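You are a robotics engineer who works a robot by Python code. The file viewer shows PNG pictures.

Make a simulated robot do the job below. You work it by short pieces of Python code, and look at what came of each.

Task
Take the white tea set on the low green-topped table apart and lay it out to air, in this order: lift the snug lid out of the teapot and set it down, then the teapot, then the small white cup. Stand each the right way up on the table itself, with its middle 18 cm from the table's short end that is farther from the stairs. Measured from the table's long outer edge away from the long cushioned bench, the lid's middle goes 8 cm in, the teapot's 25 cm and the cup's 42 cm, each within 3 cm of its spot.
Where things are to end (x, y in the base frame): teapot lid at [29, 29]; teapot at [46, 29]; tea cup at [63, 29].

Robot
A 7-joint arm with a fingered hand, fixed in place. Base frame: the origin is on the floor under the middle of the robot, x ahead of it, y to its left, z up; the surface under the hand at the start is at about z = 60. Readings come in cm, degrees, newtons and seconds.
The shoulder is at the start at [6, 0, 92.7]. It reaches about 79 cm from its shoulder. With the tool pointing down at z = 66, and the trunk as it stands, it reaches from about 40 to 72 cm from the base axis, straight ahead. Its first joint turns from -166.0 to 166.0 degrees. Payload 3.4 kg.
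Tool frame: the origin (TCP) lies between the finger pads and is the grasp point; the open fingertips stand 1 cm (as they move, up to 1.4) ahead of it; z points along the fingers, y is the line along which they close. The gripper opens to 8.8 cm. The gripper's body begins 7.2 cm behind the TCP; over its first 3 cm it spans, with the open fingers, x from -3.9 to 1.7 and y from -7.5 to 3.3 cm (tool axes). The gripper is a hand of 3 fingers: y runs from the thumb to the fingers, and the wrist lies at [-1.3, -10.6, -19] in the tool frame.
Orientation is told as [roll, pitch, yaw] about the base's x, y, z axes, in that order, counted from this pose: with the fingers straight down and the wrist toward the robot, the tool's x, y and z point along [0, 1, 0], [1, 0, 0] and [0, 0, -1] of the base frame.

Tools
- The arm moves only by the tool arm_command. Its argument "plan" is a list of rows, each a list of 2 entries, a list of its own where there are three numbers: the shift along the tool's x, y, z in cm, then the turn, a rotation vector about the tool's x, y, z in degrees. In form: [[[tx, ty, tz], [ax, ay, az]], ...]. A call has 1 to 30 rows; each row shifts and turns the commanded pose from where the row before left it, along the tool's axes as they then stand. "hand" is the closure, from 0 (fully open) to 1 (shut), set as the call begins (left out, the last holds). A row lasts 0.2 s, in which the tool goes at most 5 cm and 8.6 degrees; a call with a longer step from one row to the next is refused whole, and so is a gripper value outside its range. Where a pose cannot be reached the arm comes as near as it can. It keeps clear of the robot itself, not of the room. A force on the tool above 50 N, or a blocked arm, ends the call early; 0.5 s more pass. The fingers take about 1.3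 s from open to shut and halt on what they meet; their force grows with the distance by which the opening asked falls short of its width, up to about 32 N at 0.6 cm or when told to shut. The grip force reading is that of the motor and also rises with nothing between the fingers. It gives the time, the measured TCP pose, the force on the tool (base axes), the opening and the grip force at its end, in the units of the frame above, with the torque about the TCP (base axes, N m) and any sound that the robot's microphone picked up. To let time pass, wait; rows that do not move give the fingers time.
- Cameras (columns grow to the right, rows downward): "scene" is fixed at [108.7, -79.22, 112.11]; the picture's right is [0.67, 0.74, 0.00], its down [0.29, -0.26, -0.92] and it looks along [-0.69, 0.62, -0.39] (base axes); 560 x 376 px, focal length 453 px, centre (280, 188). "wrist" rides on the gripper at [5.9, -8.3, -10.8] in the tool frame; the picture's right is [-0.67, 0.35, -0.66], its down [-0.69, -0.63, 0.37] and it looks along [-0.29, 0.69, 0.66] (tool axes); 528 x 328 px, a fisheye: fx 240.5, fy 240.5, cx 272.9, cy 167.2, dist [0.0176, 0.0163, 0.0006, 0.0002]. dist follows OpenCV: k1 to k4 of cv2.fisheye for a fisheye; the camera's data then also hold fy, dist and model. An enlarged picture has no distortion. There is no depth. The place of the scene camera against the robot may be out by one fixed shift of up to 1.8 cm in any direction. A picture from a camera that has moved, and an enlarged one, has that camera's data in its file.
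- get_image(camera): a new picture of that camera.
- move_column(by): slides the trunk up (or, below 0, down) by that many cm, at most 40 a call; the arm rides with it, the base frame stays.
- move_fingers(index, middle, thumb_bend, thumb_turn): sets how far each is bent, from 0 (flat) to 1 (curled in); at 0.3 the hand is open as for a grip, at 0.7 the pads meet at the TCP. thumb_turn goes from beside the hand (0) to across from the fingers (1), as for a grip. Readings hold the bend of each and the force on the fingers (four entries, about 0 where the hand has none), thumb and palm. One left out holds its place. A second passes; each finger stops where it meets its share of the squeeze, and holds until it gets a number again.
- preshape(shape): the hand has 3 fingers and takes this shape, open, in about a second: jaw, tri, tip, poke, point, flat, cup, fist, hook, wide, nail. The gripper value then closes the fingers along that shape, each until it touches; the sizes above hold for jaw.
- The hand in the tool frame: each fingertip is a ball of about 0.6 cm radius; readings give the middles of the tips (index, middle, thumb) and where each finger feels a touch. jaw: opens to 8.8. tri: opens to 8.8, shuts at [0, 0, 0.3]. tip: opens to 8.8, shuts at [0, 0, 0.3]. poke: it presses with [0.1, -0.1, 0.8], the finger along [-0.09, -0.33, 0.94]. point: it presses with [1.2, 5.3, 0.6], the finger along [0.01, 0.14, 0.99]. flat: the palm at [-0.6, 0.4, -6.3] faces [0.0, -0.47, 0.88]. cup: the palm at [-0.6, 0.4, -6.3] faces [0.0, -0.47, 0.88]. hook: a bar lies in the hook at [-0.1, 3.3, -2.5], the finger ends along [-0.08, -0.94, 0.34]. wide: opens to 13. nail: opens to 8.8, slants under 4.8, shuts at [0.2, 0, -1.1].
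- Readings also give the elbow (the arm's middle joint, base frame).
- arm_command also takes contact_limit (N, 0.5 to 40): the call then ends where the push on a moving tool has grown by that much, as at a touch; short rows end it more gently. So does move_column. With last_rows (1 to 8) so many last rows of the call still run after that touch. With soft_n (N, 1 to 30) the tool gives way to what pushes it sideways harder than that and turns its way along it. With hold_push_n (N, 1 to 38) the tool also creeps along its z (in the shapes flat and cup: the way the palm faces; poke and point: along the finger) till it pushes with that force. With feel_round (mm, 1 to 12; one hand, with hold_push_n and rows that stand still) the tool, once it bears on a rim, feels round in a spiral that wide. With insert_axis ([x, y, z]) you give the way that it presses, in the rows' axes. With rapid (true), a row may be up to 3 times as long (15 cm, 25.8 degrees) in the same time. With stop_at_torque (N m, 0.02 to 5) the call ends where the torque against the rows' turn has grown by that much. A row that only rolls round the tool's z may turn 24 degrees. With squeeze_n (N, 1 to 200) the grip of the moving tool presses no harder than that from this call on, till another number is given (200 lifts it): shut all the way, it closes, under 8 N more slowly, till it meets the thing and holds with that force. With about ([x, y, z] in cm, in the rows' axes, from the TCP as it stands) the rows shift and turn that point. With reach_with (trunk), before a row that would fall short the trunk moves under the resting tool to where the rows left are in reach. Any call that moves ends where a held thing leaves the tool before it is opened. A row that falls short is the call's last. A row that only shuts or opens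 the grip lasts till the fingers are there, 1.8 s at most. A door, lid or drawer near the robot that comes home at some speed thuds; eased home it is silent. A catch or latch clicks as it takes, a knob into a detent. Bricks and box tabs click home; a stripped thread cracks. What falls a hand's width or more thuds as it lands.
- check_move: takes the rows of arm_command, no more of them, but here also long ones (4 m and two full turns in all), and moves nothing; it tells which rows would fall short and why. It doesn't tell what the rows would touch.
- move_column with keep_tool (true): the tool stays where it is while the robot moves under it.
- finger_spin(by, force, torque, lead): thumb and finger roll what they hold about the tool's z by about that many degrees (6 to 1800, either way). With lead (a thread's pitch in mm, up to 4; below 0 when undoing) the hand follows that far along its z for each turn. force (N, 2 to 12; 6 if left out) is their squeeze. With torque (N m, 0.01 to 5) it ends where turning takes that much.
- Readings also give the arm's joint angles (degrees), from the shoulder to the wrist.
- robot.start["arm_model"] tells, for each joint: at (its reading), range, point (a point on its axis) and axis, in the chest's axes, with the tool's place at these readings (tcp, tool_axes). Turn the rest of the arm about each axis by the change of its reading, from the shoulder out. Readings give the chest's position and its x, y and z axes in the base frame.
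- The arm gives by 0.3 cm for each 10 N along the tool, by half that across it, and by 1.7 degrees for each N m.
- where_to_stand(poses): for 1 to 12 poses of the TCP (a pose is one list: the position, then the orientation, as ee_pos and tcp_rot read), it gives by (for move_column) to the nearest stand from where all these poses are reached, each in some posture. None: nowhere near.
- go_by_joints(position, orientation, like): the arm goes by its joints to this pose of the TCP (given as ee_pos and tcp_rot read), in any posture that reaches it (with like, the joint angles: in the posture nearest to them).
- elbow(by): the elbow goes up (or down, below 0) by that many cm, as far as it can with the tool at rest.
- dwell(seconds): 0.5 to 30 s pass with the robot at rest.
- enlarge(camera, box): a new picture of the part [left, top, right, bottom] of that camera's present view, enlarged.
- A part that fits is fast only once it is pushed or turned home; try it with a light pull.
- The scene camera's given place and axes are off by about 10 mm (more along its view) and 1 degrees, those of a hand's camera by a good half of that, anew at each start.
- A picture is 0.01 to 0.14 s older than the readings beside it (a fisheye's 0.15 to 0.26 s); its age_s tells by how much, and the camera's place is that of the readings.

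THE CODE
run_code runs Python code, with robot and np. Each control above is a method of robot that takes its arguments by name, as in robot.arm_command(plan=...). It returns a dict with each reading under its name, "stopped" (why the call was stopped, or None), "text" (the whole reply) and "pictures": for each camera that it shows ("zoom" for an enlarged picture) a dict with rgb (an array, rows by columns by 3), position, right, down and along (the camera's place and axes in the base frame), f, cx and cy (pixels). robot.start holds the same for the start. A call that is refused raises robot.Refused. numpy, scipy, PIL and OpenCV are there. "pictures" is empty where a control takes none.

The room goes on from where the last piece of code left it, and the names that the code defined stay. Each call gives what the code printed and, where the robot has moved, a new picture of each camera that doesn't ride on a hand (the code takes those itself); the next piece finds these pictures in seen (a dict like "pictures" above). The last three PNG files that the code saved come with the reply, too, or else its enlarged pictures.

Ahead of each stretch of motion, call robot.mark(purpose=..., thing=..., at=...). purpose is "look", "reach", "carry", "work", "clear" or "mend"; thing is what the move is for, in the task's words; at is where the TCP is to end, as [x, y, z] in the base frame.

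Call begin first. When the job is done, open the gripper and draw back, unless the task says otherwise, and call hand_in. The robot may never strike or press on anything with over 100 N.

Request:
begin()

```text
The code runs in /workdir/runs/start0.
clock: 0.0
ee_pos: [43.6, 5.14, 82.43]
tcp_rot: [0.1, 0.0, 0.0]
wrist_force: [0.2, 0.3, -0.2]
torque: [0.03, 0.0, -0.01]
opening: 8.74
grip_force: 0.0
shape: jaw
bend: [0.3, 0.3, 0.3, 0.97]
finger forces: [0.0, 0.0, 0.0, 0.0, 0.0, 0.0]
fingertips: [[0.51, 4.92, 0.2], [-0.94, 5.08, 0.28], [0.06, -5.03, 0.12]]
joint angles: [-2.5, -4.4, 5.5, 134.6, -18.9, 13.8, 25.0]
elbow: [7.47, 0.32, 118.78]
trunk travel left (down, up): [-40.0, 19.0]
chest position: [-0.04, 0.12, 92.64]
chest axes: [[1.0, -0.0004, -0.0001], [0.0004, 1.0, -0.0006], [0.0001, 0.0006, 1.0]]
at 0 s; pictures: scene
```

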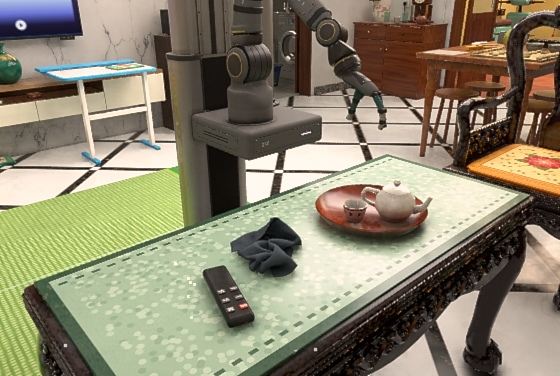

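```python
print(robot.start.keys())
for k,v in robot.start.items():
    if k not in('pictures',): print(k, v)
s=robot.start['pictures']['scene']
print({k:v for k,v in s.items() if k!='rgb'})
from PIL import Image
z=robot.enlarge(camera='scene',box=[305,160,445,254])
print({k:v for k,v in z['pictures']['zoom'].items() if k!='rgb'})
Image.fromarray(z['pictures']['zoom']['rgb']).save('z1.png')
w=robot.get_image(camera='wrist')
print(w['text'])
print({k:v for k,v in w['pictures']['wrist'].items() if k!='rgb'})
Image.fromarray(w['pictures']['wrist']['rgb']).resize((1056,656),Image.LANCZOS).save('w1.png')
Image.fromarray(s['rgb']).resize((1120,752),Image.LANCZOS).save('s1.png')
```

```text
dict_keys(['stopped', 'text', 'clock', 'ee_pos', 'tcp_rot', 'wrist_force', 'torque', 'opening', 'grip_force', 'shape', 'bend', 'finger forces', 'fingertips', 'joint angles', 'elbow', 'trunk travel left (down, up)', 'chest position', 'chest axes', 'pictures', 'arm_model'])
stopped None
text clock: 0.0
ee_pos: [43.6, 5.14, 82.43]
tcp_rot: [0.1, 0.0, 0.0]
wrist_force: [0.2, 0.3, -0.2]
torque: [0.03, 0.0, -0.01]
opening: 8.74
grip_force: 0.0
shape: jaw
bend: [0.3, 0.3, 0.3, 0.97]
finger forces: [0.0, 0.0, 0.0, 0.0, 0.0, 0.0]
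fingertips: [[0.51, 4.92, 0.2], [-0.94, 5.08, 0.28], [0.06, -5.03, 0.12]]
joint angles: [-2.5, -4.4, 5.5, 134.6, -18.9, 13.8, 25.0]
elbow: [7.47, 0.32, 118.78]
trunk travel left (down, up): [-40.0, 19.0]
chest position: [-0.04, 0.12, 92.64]
chest axes: [[1.0, -0.0004, -0.0001], [0.0004, 1.0, -0.0006], [0.0001, 0.0006, 1.0]]
clock 0.0
ee_pos [43.6, 5.14, 82.43]
tcp_rot [0.1, 0.0, 0.0]
wrist_force [0.2, 0.3, -0.2]
torque [0.03, 0.0, -0.01]
opening 8.74
grip_force 0.0
shape jaw
bend [0.3, 0.3, 0.3, 0.97]
finger forces [0.0, 0.0, 0.0, 0.0, 0.0, 0.0]
fingertips [[0.51, 4.92, 0.2], [-0.94, 5.08, 0.28], [0.06, -5.03, 0.12]]
joint angles [-2.5, -4.4, 5.5, 134.6, -18.9, 13.8, 25.0]
elbow [7.47, 0.32, 118.78]
trunk travel left (down, up) [-40.0, 19.0]
chest position [-0.04, 0.12, 92.64]
chest axes [[1.0, -0.0004, -0.0001], [0.0004, 1.0, -0.0006], [0.0001, 0.0006, 1.0]]
arm_model {'at': [-2.45, -4.44, 5.51, 134.61, -18.91, 13.82, 25.04], 'range': [[-164.0, 164.0], [-84.0, 118.0], [-147.0, 147.0], [2.0, 147.0], [-164.0, 164.0], [-115.0, 115.0], [-172.0, 172.0]], 'point': [[5.99, -0.05, -15.33], [5.99, -0.05, 0.03], [5.39, -0.08, 7.81], [7.36, 0.32, 26.25], [17.07, 1.65, 22.45], [33.07, 3.78, 8.83], [37.28, 3.79, 3.24]], 'axis': [[0.0001, 0.0006, -1.0], [-0.0428, 0.9991, 0.0006], [-0.0775, -0.0039, 0.997], [-0.1382, 0.9904, -0.0069], [0.7573, 0.1012, -0.6452], [-0.3376, 0.9063, -0.2541], [0.6019, 0.0003, -0.7986]], 'slides': [False, False, False, False, False, False, False], 'tcp': [43.66, 5.06, -10.15], 'tool_axes': [[0.0004, 1.0, 0.0007], [1.0, -0.0004, 0.0001], [0.0001, 0.0007, -1.0]]}
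{'position': array([108.7 , -79.22, 112.11]), 'right': array([0.6689, 0.7433, 0.    ]), 'down': array([ 0.2862, -0.2576, -0.9229]), 'along': array([-0.686 ,  0.6174, -0.385 ]), 'f': 452.9, 'cx': 280.0, 'cy': 188.0, 'age_s': 0.019}
{'position': array([108.7 , -79.22, 112.11]), 'right': array([0.6689, 0.7433, 0.    ]), 'down': array([ 0.2862, -0.2576, -0.9229]), 'along': array([-0.686 ,  0.6174, -0.385 ]), 'f': 1811.6, 'cx': -100.0, 'cy': 112.0, 'age_s': 0.019}
taken
{'position': array([35.38, 11.02, 93.21]), 'right': array([ 0.3478, -0.6712,  0.6547]), 'down': array([-0.6317, -0.6837, -0.3654]), 'along': array([ 0.6929, -0.2864, -0.6617]), 'f': 240.5, 'cx': 272.9, 'cy': 167.2, 'fy': 240.5, 'dist': array([0.0176, 0.0163, 0.0006, 0.0002]), 'model': 'fisheye', 'age_s': 0.234}
at 0 s; pictures: z1.png, w1.png, s1.png
```

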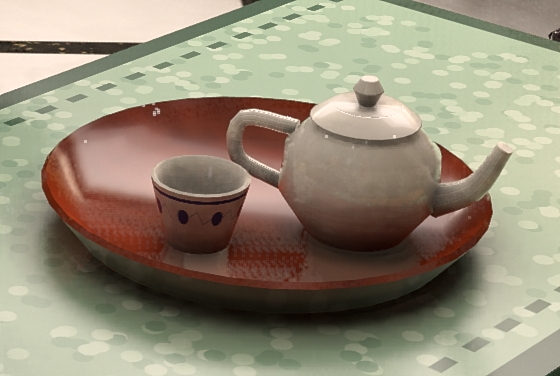

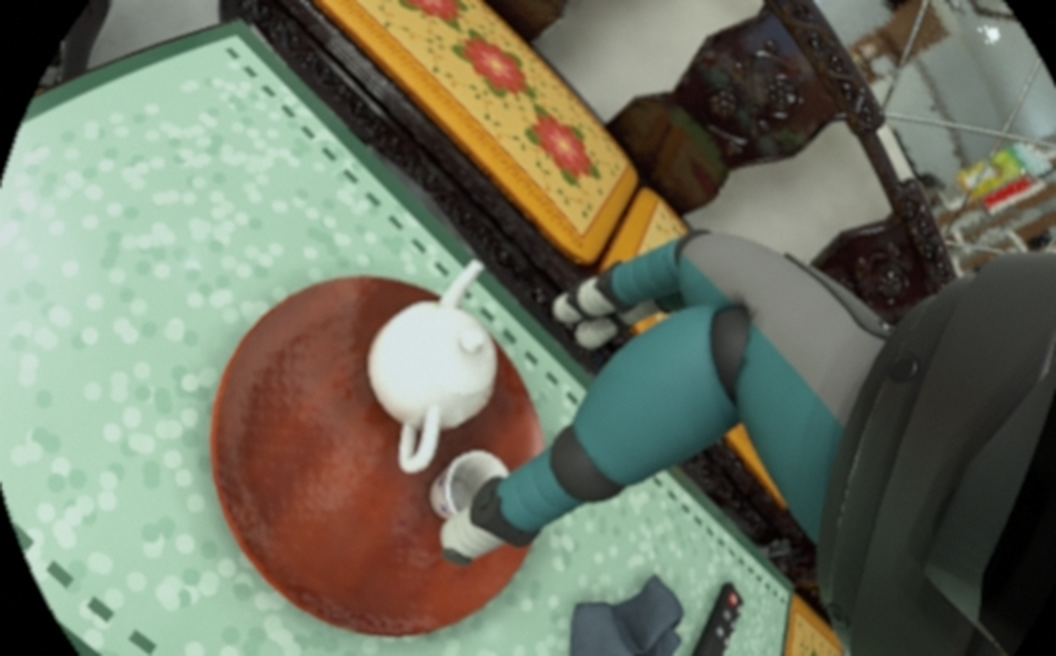

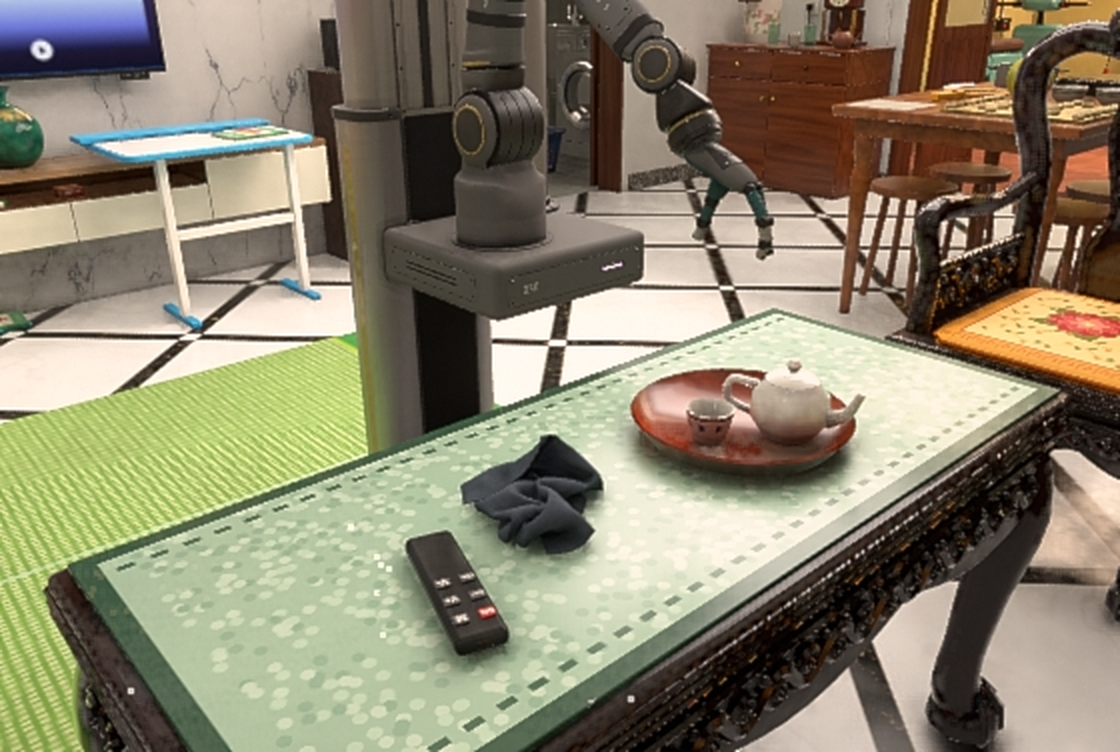

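```python
import cv2
from scipy.spatial.transform import Rotation as Rot
def ray(c,u,v):
    if c.get('model')=='fisheye':
        K=np.array([[c['f'],0,c['cx']],[0,c['fy'],c['cy']],[0,0,1.]])
        p=cv2.fisheye.undistortPoints(np.array([[[u,v]]],float),K,np.array(c['dist'],float))[0,0]
    else: p=[(u-c['cx'])/c['f'],(v-c['cy'])/c['f']]
    d=p[0]*c['right']+p[1]*c['down']+c['along']
    return np.array(c['position']),d/np.linalg.norm(d)
def onz(c,u,v,z):
    o,d=ray(c,u,v); return o+d*(z-o[2])/d[2]
def proj(c,P):
    P=np.atleast_2d(P)-c['position']
    q=np.stack([P@c['right'],P@c['down'],P@c['along']],1)
    if c.get('model')=='fisheye':
        r=np.hypot(q[:,0],q[:,1]); th=np.arctan2(r,q[:,2]); k=c['dist']
        td=th*(1+k[0]*th**2+k[1]*th**4+k[2]*th**6+k[3]*th**8)
        return np.stack([c['cx']+c['f']*td*q[:,0]/r,c['cy']+c['fy']*td*q[:,1]/r],1)
    return np.stack([c['cx']+c['f']*q[:,0]/q[:,2],c['cy']+c['f']*q[:,1]/q[:,2]],1)
def tri(rays):
    A=np.zeros((3,3));b=np.zeros(3)
    for o,d in rays:
        M=np.eye(3)-np.outer(d,d);A+=M;b+=M@o
    p=np.linalg.solve(A,b)
    return p,[np.linalg.norm(np.cross(p-o,d)) for o,d in rays]
def zoom(cam,box,name,scale=2):
    z=robot.enlarge(camera=cam,box=box)['pictures']['zoom']
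    im=Image.fromarray(z['rgb']); im.resize((im.width*scale,im.height*scale),Image.LANCZOS).save(name)
    print(name,im.size,{k:v for k,v in z.items() if k!='rgb'})
    return z
S0=s; W0=w['pictures']['wrist']
Z1=z['pictures']['zoom']
Z2=zoom('scene',[340,172,436,236],'z2.png')
Z3=zoom('scene',[320,80,416,144],'z3.png')
Z4=zoom('wrist',[155,120,295,280],'z4.png')
```

```text
z2.png (560, 376) {'position': array([108.7 , -79.22, 112.11]), 'right': array([0.6689, 0.7433, 0.    ]), 'down': array([ 0.2862, -0.2576, -0.9229]), 'along': array([-0.686 ,  0.6174, -0.385 ]), 'f': 2641.9, 'cx': -350.0, 'cy': 94.7, 'age_s': 0.019}
z3.png (560, 376) {'position': array([108.7 , -79.22, 112.11]), 'right': array([0.6689, 0.7433, 0.    ]), 'down': array([ 0.2862, -0.2576, -0.9229]), 'along': array([-0.686 ,  0.6174, -0.385 ]), 'f': 2641.9, 'cx': -233.3, 'cy': 631.3, 'age_s': 0.019}
z4.png (528, 528) {'position': array([35.38, 11.02, 93.21]), 'right': array([ 0.3478, -0.6712,  0.6547]), 'down': array([-0.6317, -0.6837, -0.3654]), 'along': array([ 0.6929, -0.2864, -0.6617]), 'f': 691.5, 'cx': 427.9, 'cy': 148.5, 'age_s': 0.234}
at 0 s; pictures: z2.png, z3.png, z4.png
```

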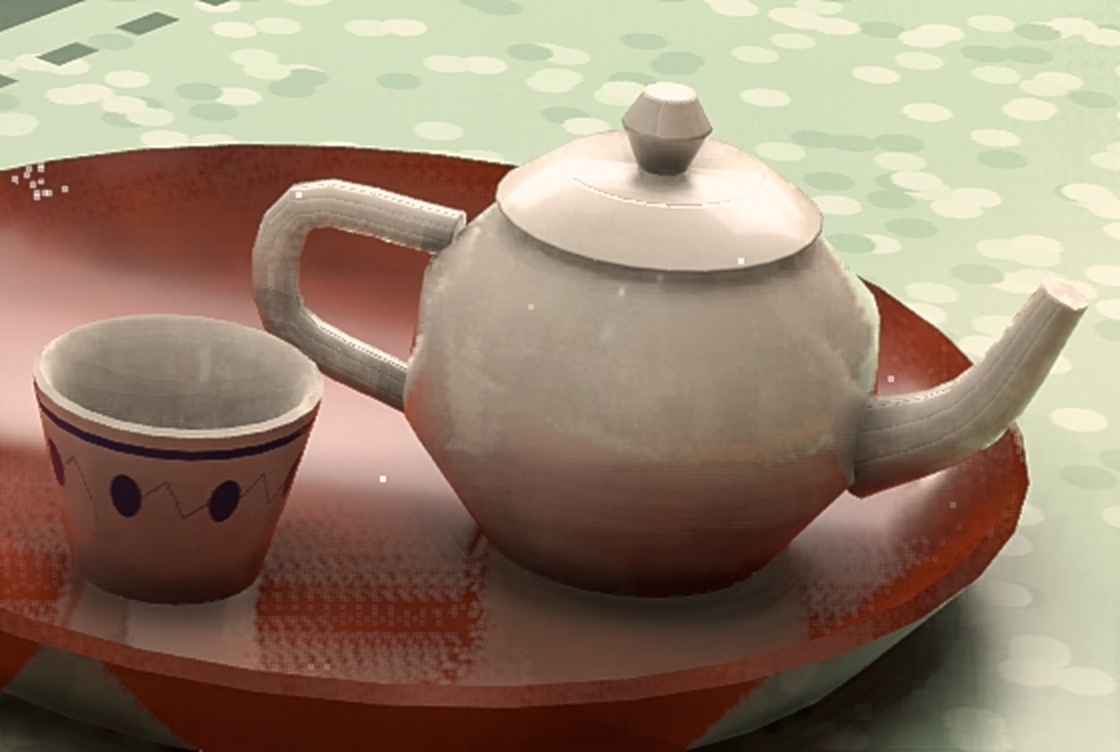

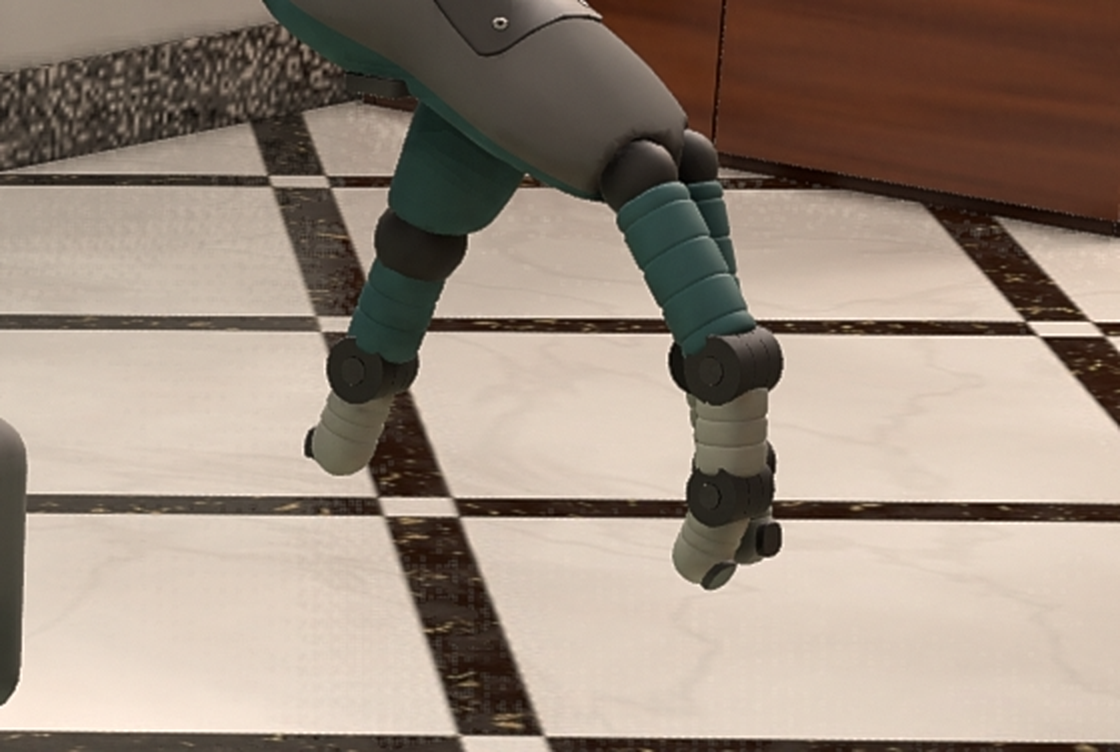

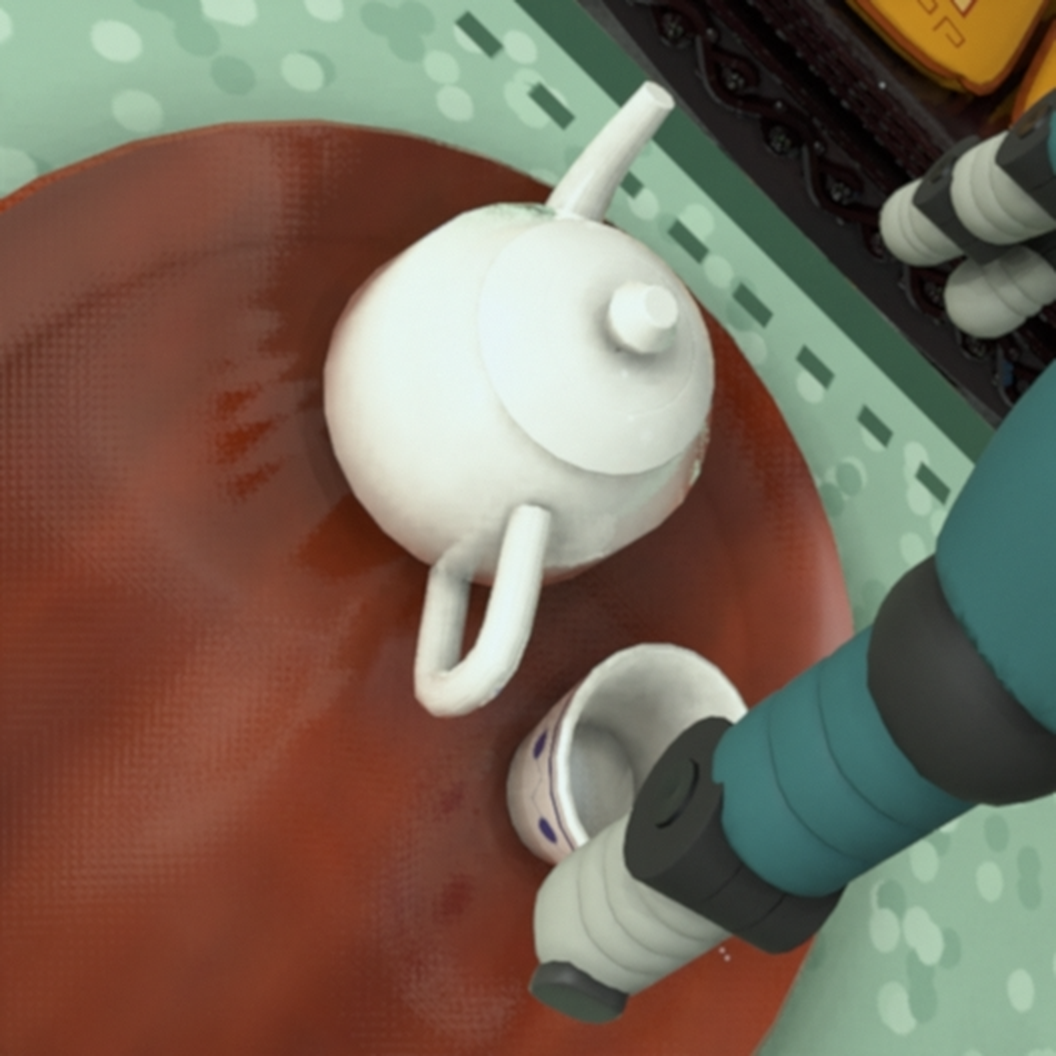

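```python
R0=np.array([[0,1,0],[1,0,0],[0,0,-1.]])
def Rof(rpy): return Rot.from_euler('xyz',rpy,degrees=True).as_matrix()@R0
def tips(r): return np.array(r['ee_pos'])+np.array(r['fingertips'])@Rof(r['tcp_rot']).T
T=tips(robot.start);print(T)
print('z3',proj(Z3,T)*2)
print('z4',proj(Z4,T)*2)
def r2(c,u,v): return ray(c,(u+.5)/2-.5,(v+.5)/2-.5)
print('knob top',tri([r2(Z2,669,92),r2(Z4,660,305)]))
print('spout',tri([r2(Z2,1065,294),r2(Z4,658,96)]))
print('handle top attach',tri([r2(Z2,462,222),r2(Z4,531,512)]))
print('corner', tri([r2(S0,1067,392),r2(W0,241,20)]))
for n,(u,v) in dict(a=(775,310),b=(1067,392),c=(68,566)).items():
    print(n,onz(S0,u/2,v/2,60))
print(onz(W0,120,10,60), onz(W0,396,295,60))
```

```text
[[48.52        5.65034829 82.23089042]
 [48.68        4.20049012 82.14835982]
 [38.57        5.20020935 82.3101049 ]]
z3 [[680.20510794 684.3839443 ]
 [641.69963595 704.10459215]
 [282.64634646 585.44476688]]
z4 [[ 931.96303473  249.30708779]
 [1002.48729564  319.65175093]
 [ 591.35738191 1038.6202483 ]]
knob top (array([53.43351302,  6.23668825, 72.92030333]), [np.float64(0.8691555928545326), np.float64(0.869155592854547)])
spout (array([61.01523172,  8.61157467, 70.01164248]), [np.float64(1.1498095773764991), np.float64(1.149809577376481)])
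handle top attach (array([49.88120925,  5.01078805, 69.51778255]), [np.float64(0.6413628687182018), np.float64(0.6413628687182017)])
corner (array([70.81442851, 44.47721895, 62.01267088]), [np.float64(1.918451293022667), np.float64(1.918451293022657)])
a [18.81708643 54.04196075 60.        ]
b [68.89458903 54.38429978 60.        ]
c [ 19.60025615 -64.84299573  60.        ]
[70.45653866 44.02907515 60.        ] [ 69.33409164 -65.97816402  60.        ]
at 0 s; pictures: none, as the robot has not moved
```

```python
def tiles(cam,boxes):
    return [robot.enlarge(camera=cam,box=list(map(int,b)))['pictures']['zoom'] for b in boxes]
sb=[[x,y,x+112,y+75] for x in range(0,449,89) for y in range(140,302,53)]
ST=tiles('scene',sb)
wb=[[x,y,x+130,y+130] for x in range(10,300,95) for y in (0,99,198)]
WT0=tiles('wrist',wb)
def ortho(tl,z,x0=10,x1=80,y0=-70,y1=60,res=0.1,Rc=None,dp=None):
    xs=np.arange(x1,x0,-res);ys=np.arange(y1,y0,-res)
    X,Y=np.meshgrid(xs,ys,indexing='ij');P=np.stack([X.ravel(),Y.ravel(),np.full(X.size,z)],1)
    out=np.zeros(X.shape+(3,),np.uint8);best=np.zeros(X.shape)
    for c in tl:
        if Rc is not None: c=Rc(c)
        uv=proj(c,P);h,wd=c['rgb'].shape[:2]
        u=uv[:,0].reshape(X.shape).astype(np.float32)-.5;v=uv[:,1].reshape(X.shape).astype(np.float32)-.5
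        m=np.minimum(np.minimum(u,wd-1-u),np.minimum(v,h-1-v))*(((P-c['position'])@c['along']).reshape(X.shape)>0)
        im=cv2.remap(c['rgb'],u,v,cv2.INTER_LINEAR)
        k=(m>best)&(im.sum(2)>0);out[k]=im[k];best[k]=m[k]
    return out
Os=ortho(ST,60);Ow=ortho(WT0,60)
Image.fromarray(Os).save('os.png');Image.fromarray(Ow).save('ow.png')
```

```text
at 0 s; pictures: os.png, ow.png
```

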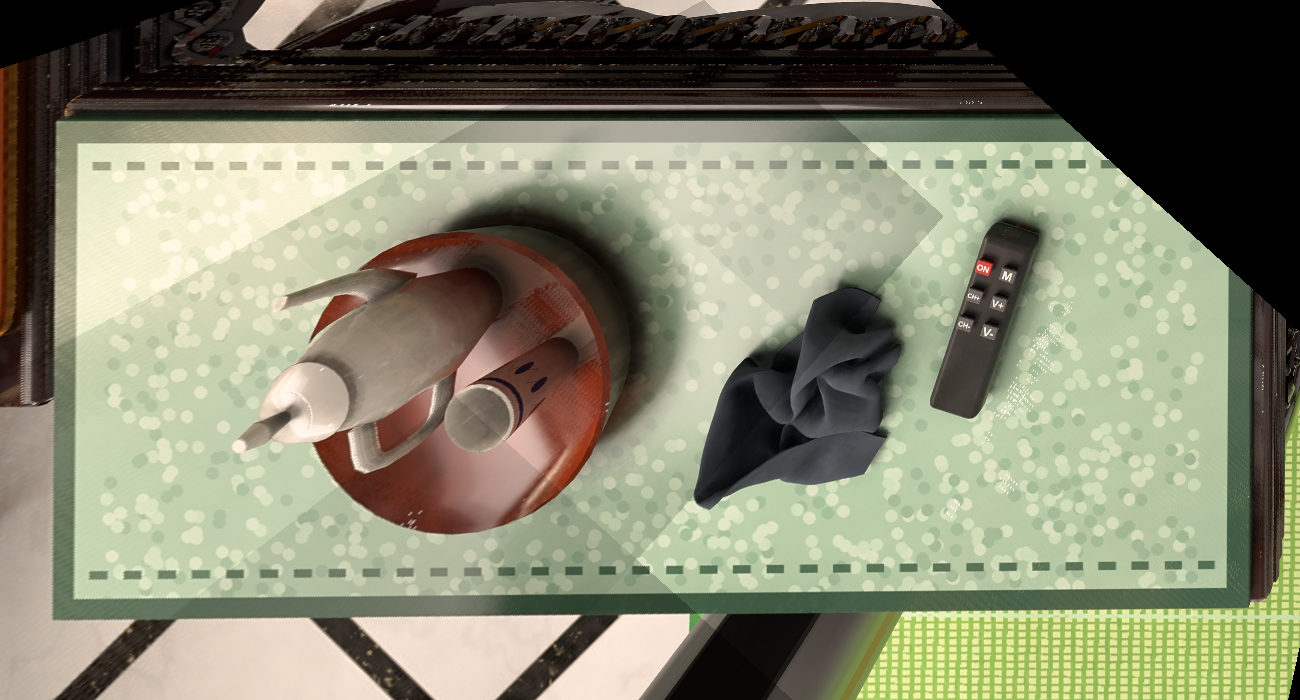

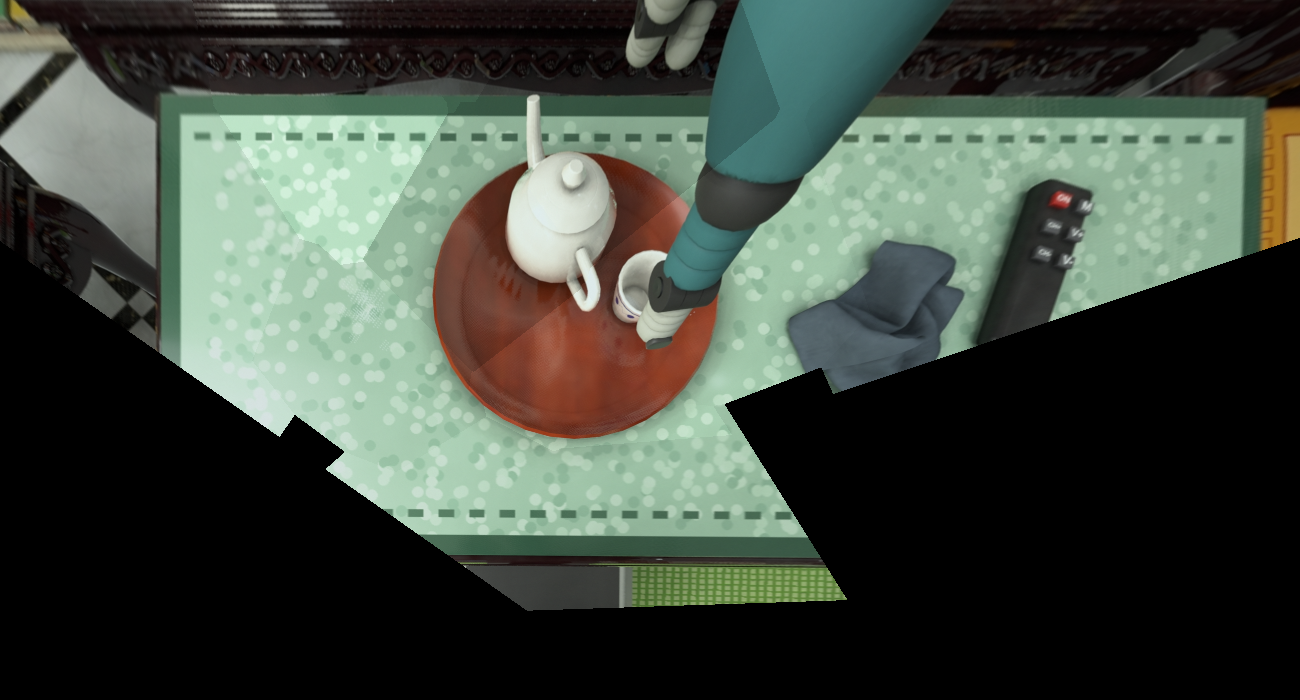

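```python
def o2w(uv,z,x1=80,y1=60,res=.1):
    uv=np.atleast_2d(uv);return np.stack([x1-uv[:,1]*res,y1-uv[:,0]*res,np.full(len(uv),z)],1)
def hp(im):
    g=cv2.cvtColor(im,cv2.COLOR_RGB2GRAY).astype(np.float32)
    return cv2.GaussianBlur(g,(0,0),1.2)-cv2.GaussianBlur(g,(0,0),8)
def green(im):
    im=im.astype(int);return ((im[...,1]>im[...,0]-4)&(im[...,1]>im[...,2]+6)&(im[...,1]>70)&(im[...,0]>0.6*im[...,1])).astype(np.uint8)
def match(A,B,H,step=22,hw=18,sr=10,thr=.75):
    # H: A px -> B px
    Bw=cv2.warpPerspective(B,H,(A.shape[1],A.shape[0]),flags=cv2.INTER_LINEAR|cv2.WARP_INVERSE_MAP)
    a,b=hp(A),hp(Bw);m=cv2.erode(green(A)&green(Bw),np.ones((2*hw+1,2*hw+1)));out=[]
    for y in range(hw+sr,A.shape[0]-hw-sr-1,step):
        for x in range(hw+sr,A.shape[1]-hw-sr-1,step):
            if not m[y,x]:continue
            r=cv2.matchTemplate(b[y-hw-sr:y+hw+sr+1,x-hw-sr:x+hw+sr+1],a[y-hw:y+hw+1,x-hw:x+hw+1],cv2.TM_CCOEFF_NORMED)
            j,i=np.unravel_index(r.argmax(),r.shape)
            if r.max()<thr or min(i,j)==0 or max(i,j)==2*sr:continue
            dx=(r[j,i-1]-r[j,i+1])/(2*(r[j,i-1]-2*r[j,i]+r[j,i+1]));dy=(r[j-1,i]-r[j+1,i])/(2*(r[j-1,i]-2*r[j,i]+r[j+1,i]))
            out.append([x,y,x+i-sr+dx,y+j-sr+dy])
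    out=np.array(out);pa=out[:,:2];pb=cv2.perspectiveTransform(out[None,:,2:],H)[0]
    H2,k=cv2.findHomography(pa,pb,cv2.RANSAC,1.2);k=k.ravel()>0
    return pa[k],pb[k],H2,len(k)
H,_=cv2.findHomography(np.float32([[78,143],[1232,140],[303,573],[743,569]]),np.float32([[180,115],[1244,118],[385,513],[783,515]]))
pa,pb,H,n=match(Os,Ow,H);pa,pb,H,n=match(Os,Ow,H);print(len(pa),n,pa.min(0),pa.max(0))
Z5=zoom('scene',[340,102,396,140],'z5.png')
Z6=zoom('wrist',[200,130,330,300],'z6.png')
print(proj(Z5,T)*2,proj(Z6,T)*2)
```

```text
135 136 [ 94. 138.] [1172.  578.]
z5.png (560, 376) {'position': array([108.7 , -79.22, 112.11]), 'right': array([0.6689, 0.7433, 0.    ]), 'down': array([ 0.2862, -0.2576, -0.9229]), 'along': array([-0.686 ,  0.6174, -0.385 ]), 'f': 4481.2, 'cx': -590.7, 'cy': 850.9, 'age_s': 0.019}
z6.png (528, 528) {'position': array([35.38, 11.02, 93.21]), 'right': array([ 0.3478, -0.6712,  0.6547]), 'down': array([-0.6317, -0.6837, -0.3654]), 'along': array([ 0.6929, -0.2864, -0.6617]), 'f': 666.9, 'cx': 290.0, 'cy': 106.8, 'age_s': 0.234}
[[763.81482634 721.02790841]
 [698.50171036 754.47814011]
 [ 89.47426768 553.20693037]] [[653.45354716 167.60375538]
 [721.46891896 235.44591857]
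 [324.96488502 928.83722862]]
at 0 s; pictures: z5.png, z6.png
```

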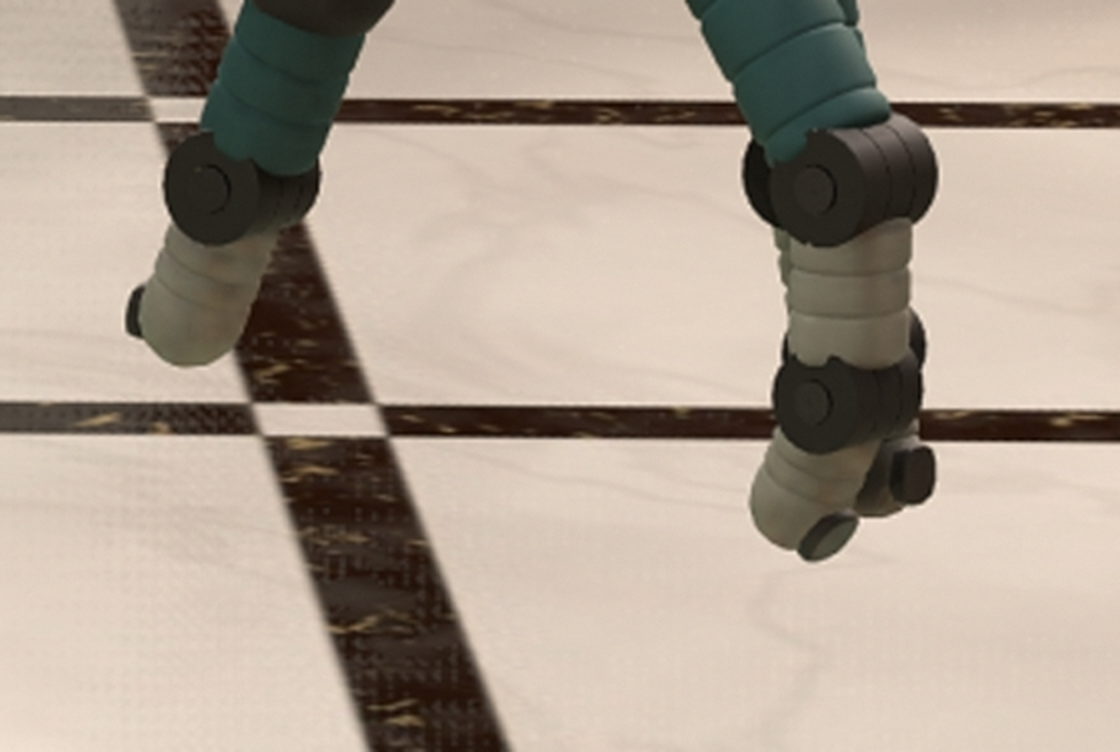

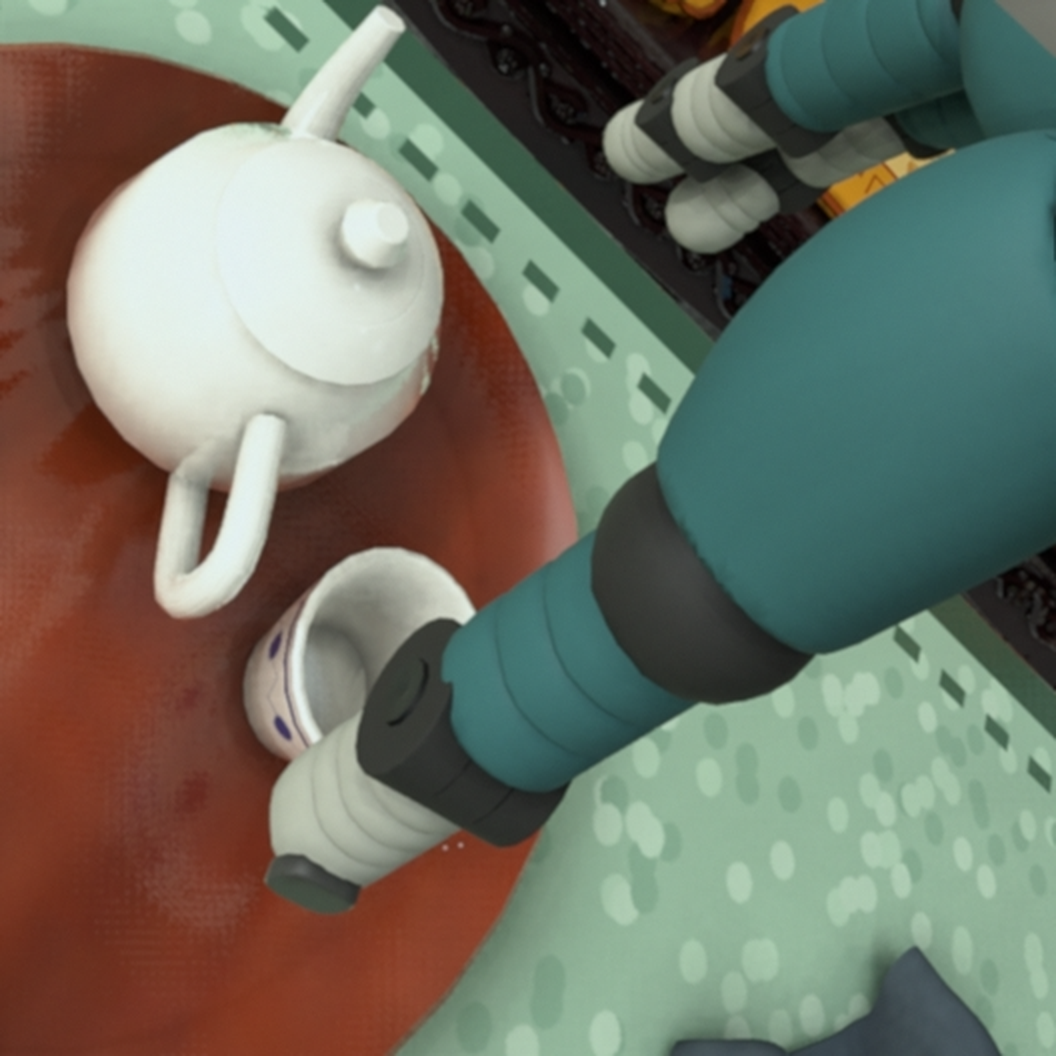

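```python
from scipy.optimize import least_squares
def camR(c): return np.stack([c['right'],c['down'],c['along']],1)
def ortho_R(M):
    u,_,vt=np.linalg.svd(M);return u@vt
def corr(c,p):
    # p: rotvec(deg) & shift(cm) in camera axes
    M=ortho_R(camR(c));M2=M@Rot.from_rotvec(p[:3],degrees=True).as_matrix()
    d=dict(c);d['position']=np.array(c['position'])+M@p[3:6];d['right'],d['down'],d['along']=M2.T;return d
def ncam(c): 
    return dict(position=np.array(c['position']),right=c['right'],down=c['down'],along=c['along'],f=1.,cx=0.,cy=0.)
def dirs(c,P):
    d=(P-c['position'])@ortho_R(camR(c));return d/np.linalg.norm(d,axis=1)[:,None]
def pdir(c,uv):
    uv=np.atleast_2d(np.array(uv,float));d=np.c_[(uv[:,0]-c['cx'])/c['f'],(uv[:,1]-c['cy'])/c['f'],np.ones(len(uv))];return d/np.linalg.norm(d,axis=1)[:,None]
def hit(c,d,z):
    D=d@ortho_R(camR(c)).T;return c['position']+D*((z-c['position'][2])/D[:,2])[:,None]
# plane matches: (camA,kindA,dirsA,camB,kindB,dirsB)
PM=[(S0,0,dirs(S0,o2w(pa,60)),W0,1,dirs(W0,o2w(pb,60)))]
KP=[(S0,0,pdir(Z5,np.array([[877,465],[803,497],[192,313]])/2),T,0.12),
    (W0,1,pdir(Z6,np.array([[642,143],[706,211],[337,822]])/2),T,0.08)]
TP=[[(S0,0,pdir(Z2,[[669/2,92/2]])),(W0,1,pdir(Z4,[[660/2,305/2]]))],
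    [(S0,0,pdir(Z2,[[1065/2,294/2]])),(W0,1,pdir(Z4,[[658/2,96/2]]))]]
def res(x):
    p=[x[:6],x[6:12]];zt=x[12];r=[x[:3]/1.0,x[3:6]/1.6,x[6:9]/.6,x[9:12]/.6,[(zt-60)/1.5]]
    for ca,ka,da,cb,kb,db in PM:
        e=(hit(corr(ca,p[ka]),da,zt)-hit(corr(cb,p[kb]),db,zt))[:,:2];r.append(e.ravel()/(0.05*np.sqrt(len(e)/12)))
    for c,k,d,P,sg in KP:
        c2=corr(c,p[k]);D=d@camR(c2).T;r.append(np.cross(P-c2['position'],D).ravel()/sg)
    for t in TP:
        rs=[(corr(c,p[k])['position'],camR(corr(c,p[k]))@d[0]) for c,k,d in t]
        P,_=tri(rs);r+= [np.cross(P-o,d)/0.06 for o,d in rs]
    return np.concatenate(r)
def solve():
    global X
    f=least_squares(res,np.r_[np.zeros(12),60.]);X=f.x
    print(np.round(X,2),'cost',f.cost);print('sd',np.round(np.sqrt(np.diag(np.linalg.inv(f.jac.T@f.jac))),2))
    for t in TP:
        print(tri([(corr(c,X[6*k:6*k+6])['position'],camR(corr(c,X[6*k:6*k+6]))@d[0]) for c,k,d in t]))
    return f
f=solve()
CS=lambda c:corr(c,X[:6]); CW=lambda c:corr(c,X[6:12])
print(np.round(f.fun[-30:],1))
for uv in [(57,122),(53,619),(1250,606)]:
    print(hit(CS(S0),dirs(S0,o2w(np.array(uv,float),60)),X[12]))
for uv in [(161,95),(1266,98),(660,566),(660,557),(156,200)]:
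    print(hit(CW(W0),dirs(W0,o2w(np.array(uv,float),60)),X[12]))
```

```text
[-4.000e-01 -1.900e-01  3.300e-01 -8.500e-01  2.030e+00  5.000e-01
 -2.000e-01 -4.500e-01 -3.000e-02  2.400e-01  3.100e-01 -1.110e+00
  5.998e+01] cost 6.175352666796527
sd [0.05 0.32 0.14 0.68 0.17 0.9  0.24 0.14 0.23 0.06 0.09 0.14 0.21]
(array([53.97234617,  5.04387877, 70.55768495]), [np.float64(0.02263291570419897), np.float64(0.022632915704197648)])
(array([61.47820743,  7.71572024, 67.80411663]), [np.float64(0.010118118240028081), np.float64(0.010118118240029745)])
[ 0.2 -0.  -0.4  0.   0.2  0.4 -0.  -0.2 -0.4  0.1  0.   0.2  0.1  0.5
 -0.2 -0.3 -0.3  0.  -0.2  0.   0.3  0.1 -0.3  0.2  0.1  0.  -0.1 -0.1
  0.1 -0.1]
[[69.97676309 44.53543409 59.9794886 ]]
[[23.47141735 44.77280509 59.9794886 ]]
[[ 22.93085689 -67.01407834  59.9794886 ]]
[[69.99385778 44.61826634 59.9794886 ]]
[[ 69.39543295 -67.10830403  59.9794886 ]]
[[21.96908134 -6.37851981 59.9794886 ]]
[[22.89409938 -6.37400609 59.9794886 ]]
[[59.35592508 45.20379652 59.9794886 ]]
at 0 s; pictures: none, as the robot has not moved
```

```python
def fitcirc(obs,x0,fix=None):
    def rr(q):
        out=[]
        for c,uv in obs:
            P=hit(c,pdir(c,np.array(uv)/2),q[2]);out.append(np.hypot(P[:,0]-q[0],P[:,1]-q[1])-q[3])
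        if fix is not None: out.append((q[:2]-fix)*30)
        return np.concatenate(out)
    f=least_squares(rr,x0);print(np.round(f.x,2),'rms',np.round(np.sqrt(np.mean(f.fun**2)),3));return f.x
z2,z4,z1,z6=CS(Z2),CW(Z4),CS(Z1),CW(Z6)
lid=fitcirc([(z2,[(497,200),(520,232),(580,258),(660,269),(740,266),(800,246),(822,220)]),(z4,[(480,320),(500,400),(550,450),(620,473),(680,455),(713,380),(690,295),(640,240),(570,218),(510,243)])],[54,5,68,3.2])
cup=fitcirc([(z2,[(35,372),(60,335),(170,315),(270,334),(322,385),(290,420),(190,437),(80,415)]),(z4,[(558,730),(590,670),(660,644),(720,675),(745,708),(560,800),(575,845)])],[50,-3,65,2.8])
tray=fitcirc([(z1,np.array([(41,185),(100,120),(200,97),(300,102),(493,210),(450,258),(300,288),(150,268),(70,228)])*2),(z4,[(0,208),(140,140),(300,120),(450,148),(720,340),(820,500),(850,620),(790,985)])],[47,3,62,13])
# bottoms
fitcirc([(z2,[(490,545),(540,580),(630,598),(720,590),(770,565)])],[54,5,60.5,3],lid[:2])
fitcirc([(z2,[(80,570),(110,592),(170,604),(230,597),(255,578)])],[50,-3,60.5,2],cup[:2])
# silhouettes: closest distance of the ray to the axis
def sil(c,uv,ax):
    for u,v in uv:
        o,d=ray(c,u/2,v/2);t=((ax[:2]-o[:2])@d[:2])/(d[:2]@d[:2]);P=o+t*d
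        print((u,v),'z %.2f r %.2f'%(P[2],np.hypot(*(P[:2]-ax[:2]))))
print('knob');sil(z2,[(622,124),(712,130),(643,93),(696,95),(641,165),(688,167)],lid)
print('body');sil(z2,[(497,203),(432,262),(418,320),(404,400),(440,470),(487,540),(822,235),(875,305),(879,360),(850,485),(775,562)],lid)
print('cup');sil(z2,[(35,375),(55,470),(78,565),(322,388),(290,490),(257,575)],cup)
print('handle', tri([ray(z2,462/2,232/2),ray(z4,531/2,512/2)]),tri([ray(z2,275/2,235/2),ray(z4,480/2,680/2)]))
```

```text
[53.99  4.99 68.09  3.16] rms 0.059
[48.42 -2.89 64.97  2.88] rms 0.027
[48.28  3.11 62.55 13.47] rms 0.162
[53.99  4.99 60.8   2.97] rms 0.042
[48.42 -2.89 60.73  1.83] rms 0.009
knob
(622, 124) z 69.80 r 0.85
(712, 130) z 69.85 r 0.89
(643, 93) z 70.50 r 0.50
(696, 95) z 70.56 r 0.52
(641, 165) z 68.96 r 0.40
(688, 167) z 69.01 r 0.51
body
(497, 203) z 67.87 r 3.13
(432, 262) z 66.48 r 4.31
(418, 320) z 65.17 r 4.50
(404, 400) z 63.35 r 4.64
(440, 470) z 61.82 r 3.80
(487, 540) z 60.31 r 2.73
(822, 235) z 67.87 r 3.21
(875, 305) z 66.51 r 4.37
(879, 360) z 65.33 r 4.57
(850, 485) z 62.51 r 4.31
(775, 562) z 60.55 r 3.03
cup
(35, 375) z 64.78 r 2.85
(55, 470) z 62.68 r 2.34
(78, 565) z 60.55 r 1.77
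(322, 388) z 64.93 r 2.84
(290, 490) z 62.61 r 2.36
(257, 575) z 60.63 r 1.83
handle (array([50.25088296,  3.76003444, 66.707726  ]), [np.float64(0.0021316188134360204), np.float64(0.0021316188134472454)]) (array([46.76605855,  2.31350174, 65.96381335]), [np.float64(0.09594460126722033), np.float64(0.09594460126721864)])
at 0 s; pictures: none, as the robot has not moved
```

```python
last=robot.start
def pose(r=None):
    r=r or last;return np.array(r['ee_pos'],float),Rof(r['tcp_rot'])
def rows_from(p,R,poses):
    rows=[]
    for q,Q in poses:
        rows.append([list(map(float,R.T@(q-p))),list(map(float,Rot.from_matrix(R.T@Q).as_rotvec(degrees=True)))]);p,R=q,Q
    return rows
def chk(wps):
    p,R=pose();print(robot.check_move(plan=rows_from(p,R,[(np.array(w[:3],float),Rof(w[3:])) for w in wps]))['text'])
for yw in (0,20,45,70,-30):
    print(yw);chk([[54,5,75,0,0,0],[54,5,70.2,0,0,0],[54,5,75,0,0,0],[29,29,70,0,0,yw],[29,29,63,0,0,yw]])
for y1,y2 in((-70,-43),(110,110),(110,90)):
    print(y1);chk([[54,5,75,0,0,0],[54,5,75,0,0,y1],[54,5,63.5,0,0,y1],[54,5,70,0,0,y1],[46,29,70,0,0,y2],[46,29,62.8,0,0,y2]])
for y1,y2 in((0,25),(-30,0),(-60,-40)):
    print(y1);chk([[48.4,-2.9,72,0,0,y1],[48.4,-2.9,63.5,0,0,y1],[48.4,-2.9,72,0,0,y1],[63,29,70,0,0,y2],[63,29,62.8,0,0,y2]])
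p,R=pose()
def tool_on(c,u,v,xt):
    o,d=ray(c,u/2,v/2);o=R.T@(o-p);d=R.T@d;return np.round(o+d*(xt-o[0])/d[0],2)
z3,z5=CS(Z3),CS(Z5)
for n,c,u,v,xt in [('th tip',z5,192,313,.06),('th ip',z5,240,182,-.1),('th mcp',z3,421,240,-.3),('th base',z3,480,140,-.6),('mid tip',z5,803,497,-.94),('mid dip',z5,848,395,-1),('mid pip',z5,853,180,-1.2),('mid mcp',z3,640,175,-1.4)]:
    print(n,tool_on(c,u,v,xt))
def tt(a,b):
    P,e=tri([a,b]);return np.round(R.T@(P-p),2),np.round(e,2)
print('th mcp',tt(ray(z3,421/2,240/2),ray(z6,715/2,580/2)))
print('th ip cap',tt(ray(z5,240/2,182/2),ray(z6,462/2,735/2)))
```

```text
0
every row is in reach
fingertips at the last pose, as now bent (base frame): [[34.0, 29.4, 62.8], [34.1, 28.0, 62.7], [24.1, 28.9, 62.9]]
20
every row is in reach
fingertips at the last pose, as now bent (base frame): [[33.5, 31.1, 62.8], [34.1, 29.8, 62.7], [24.4, 27.2, 62.9]]
45
every row is in reach
fingertips at the last pose, as now bent (base frame): [[32.2, 32.8, 62.8], [33.2, 31.8, 62.7], [25.5, 25.4, 63.0]]
70
every row is in reach
fingertips at the last pose, as now bent (base frame): [[30.3, 33.7, 62.8], [31.6, 33.3, 62.7], [27.4, 24.2, 63.0]]
-30
every row is in reach
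fingertips at the last pose, as now bent (base frame): [[33.6, 26.9, 62.8], [33.0, 25.7, 62.7], [24.7, 31.4, 62.9]]
-70
every row is in reach
fingertips at the last pose, as now bent (base frame): [[50.0, 26.0, 62.6], [49.1, 24.9, 62.6], [42.4, 32.4, 62.7]]
110
every row is in reach
fingertips at the last pose, as now bent (base frame): [[43.9, 33.4, 62.6], [45.2, 33.9, 62.5], [47.8, 24.2, 62.8]]
110
every row is in reach
fingertips at the last pose, as now bent (base frame): [[45.6, 33.8, 62.6], [47.0, 33.9, 62.5], [46.1, 23.9, 62.8]]
0
every row is in reach
fingertips at the last pose, as now bent (base frame): [[67.3, 31.4, 62.6], [68.0, 30.2, 62.5], [58.5, 26.8, 62.7]]
-30
every row is in reach
fingertips at the last pose, as now bent (base frame): [[68.0, 29.4, 62.6], [68.1, 28.0, 62.5], [58.1, 28.9, 62.7]]
-60
would fall short: row 4, 5 (row 4: the arm is stretched; short by 2.5 cm and 1.0 degrees; no clear posture reaches the last pose from here; it does with the tool turned by [23.0, -19.0, 0.0] degrees about the base axes; with reach_with the robot looks for a place from which the rows are in reach)
fingertips at the last pose, as now bent (base frame): [[67.1, 26.2, 62.6], [66.3, 25.0, 62.5], [59.2, 32.1, 62.7]]
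th tip [ 0.06 -4.96  0.12]
th ip [-0.1  -4.19 -1.68]
th mcp [-0.3  -2.92 -4.55]
th base [-0.6  -1.35 -6.84]
mid tip [-0.94  5.02  0.28]
mid dip [-1.    5.56 -1.05]
mid pip [-1.2   5.53 -3.57]
mid mcp [-1.4   3.18 -6.91]
th mcp (array([ 0.32, -3.45, -4.37]), array([0.02, 0.02]))
th ip cap (array([ 0.18, -4.41, -1.6 ]), array([0.01, 0.01]))
at 0 s; pictures: scene
```

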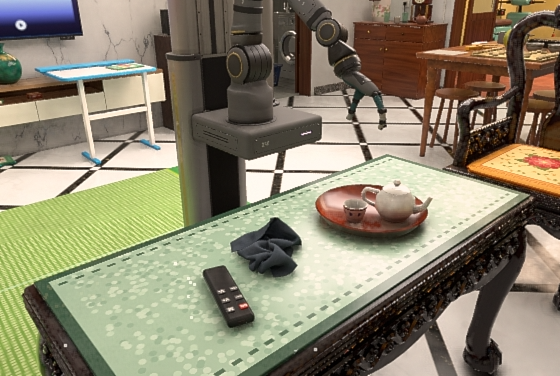

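```python
from scipy.interpolate import PchipInterpolator
from scipy.spatial.transform import Slerp
def path(wps,v=3.5,wv=7.0,rnd=3.0,nmin=3,start=None):
    """wps: [x,y,z,r,p,y]; polyline with rounded corners, eased at both ends"""
    p,R=start or pose()
    e0=Rot.from_matrix(R@R0.T).as_euler('xyz',degrees=True)
    W=np.array([np.r_[p,e0]]+[np.array(w,float) for w in wps])
    ln=lambda d:np.maximum(np.linalg.norm(d[...,:3],axis=-1),np.linalg.norm(d[...,3:],axis=-1)*v/wv)
    pts=[W[0]]
    for i in range(1,len(W)-1):
        la,lb=ln(W[i]-W[i-1]),ln(W[i+1]-W[i]);r=min(rnd,la/2,lb/2)
        a=W[i]+(W[i-1]-W[i])*r/la;b=W[i]+(W[i+1]-W[i])*r/lb
        pts+=[(1-t)**2*a+2*t*(1-t)*W[i]+t*t*b for t in np.linspace(0,1,12)]
    pts.append(W[-1]);pts=np.array(pts)
    s=np.r_[0,np.cumsum(ln(np.diff(pts,axis=0))+1e-9)];L=s[-1]
    n=max(nmin,int(np.ceil(L/v))+2)
    k=min(3,(n+1)//2);wgt=np.minimum(np.minimum(np.arange(1,n+1),np.arange(n,0,-1))/k,1);ss=np.cumsum(wgt)/wgt.sum()*L
    Q=np.stack([np.interp(ss,s,pts[:,j]) for j in range(6)],1)
    return rows_from(p,R,[(q[:3],Rof(q[3:])) for q in Q])
def show(r):
    print({k:r[k] for k in('stopped','clock','ee_pos','tcp_rot','wrist_force','torque','opening','grip_force','finger forces','fingertips','joint angles','elbow') if k in r})
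    ex=[l for l in r['text'].split('\n') if l.split(':')[0] not in('clock','ee_pos','tcp_rot','wrist_force','torque','opening','grip_force','shape','bend','finger forces','fingertips','joint angles','elbow','trunk travel left (down, up)','chest position','chest axes')]
    if ex:print(ex)
def cmd(rows,**k):
    global last
    last=robot.arm_command(plan=rows,**k);show(last);return last
def go(wps,v=3.5,wv=7.0,rnd=3.0,nmin=3,**k): return cmd(path(wps,v,wv,rnd,nmin),**k)
robot.mark(purpose='reach',thing='teapot lid',at=[54,5.1,70.3])
go([[54,5.1,77,0,0,0],[54,5.1,73,0,0,0]],v=3,rnd=4,hand=0.55)
W1=robot.get_image(camera='wrist')['pictures']['wrist']
Image.fromarray(W1['rgb']).resize((1056,656),Image.LANCZOS).save('w1.png')
Z7=zoom('wrist',[200,130,310,240],'z7.png')
Z8=zoom('scene',[350,145,446,209],'z8.png')
T1=tips(last);print(T1,proj(CW(Z7),T1)*2,proj(CS(Z8),T1)*2)
print(proj(CW(Z7),[53.97,5.04,70.56])*2)
```

```text
{'stopped': None, 'clock': 2.1, 'ee_pos': [54.25, 5.0, 73.15], 'tcp_rot': [0.1, 0.0, -0.1], 'wrist_force': [0.1, 0.6, 0.6], 'torque': [0.02, 0.0, 0.0], 'opening': 3.99, 'grip_force': 0.0, 'finger forces': [0.1, 0.1, 0.0, 0.0, 0.1, 0.0], 'fingertips': [[0.51, 2.49, 0.25], [-0.87, 2.62, 0.31], [0.0, -2.7, 0.26]], 'joint angles': [-10.3, 28.6, -5.1, 112.1, -30.2, 3.1, 36.3], 'elbow': [21.09, 2.57, 113.74]}
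["joints allow a turn about the tool's z of: [140.0, -140.0]"]
z7.png (528, 528) {'position': array([45.87, 11.03, 83.79]), 'right': array([ 0.3485, -0.6702,  0.6553]), 'down': array([-0.6309, -0.6847, -0.3647]), 'along': array([ 0.6932, -0.2864, -0.6614]), 'f': 1095.5, 'cx': 352.2, 'cy': 175.7, 'age_s': 0.26}
z8.png (560, 376) {'position': array([108.7 , -79.22, 112.11]), 'right': array([0.6689, 0.7433, 0.    ]), 'down': array([ 0.2862, -0.2576, -0.9229]), 'along': array([-0.686 ,  0.6174, -0.385 ]), 'f': 2641.9, 'cx': -408.3, 'cy': 252.2, 'age_s': 0.045}
[[56.74088709  5.50608891 72.9008905 ]
 [56.86847852  4.12597094 72.83848204]
 [51.5500049   5.00516617 72.8900004 ]] [[ 735.91333692  417.27104701]
 [ 848.78903152  523.50631458]
 [ 507.55463189 1001.81496898]] [[699.76448498 327.6204879 ]
 [664.37278162 350.05702379]
 [460.9482575  265.7319896 ]]
[[457.53924459 789.82798815]]
at 2 s; pictures: scene, w1.png, z7.png, z8.png
```

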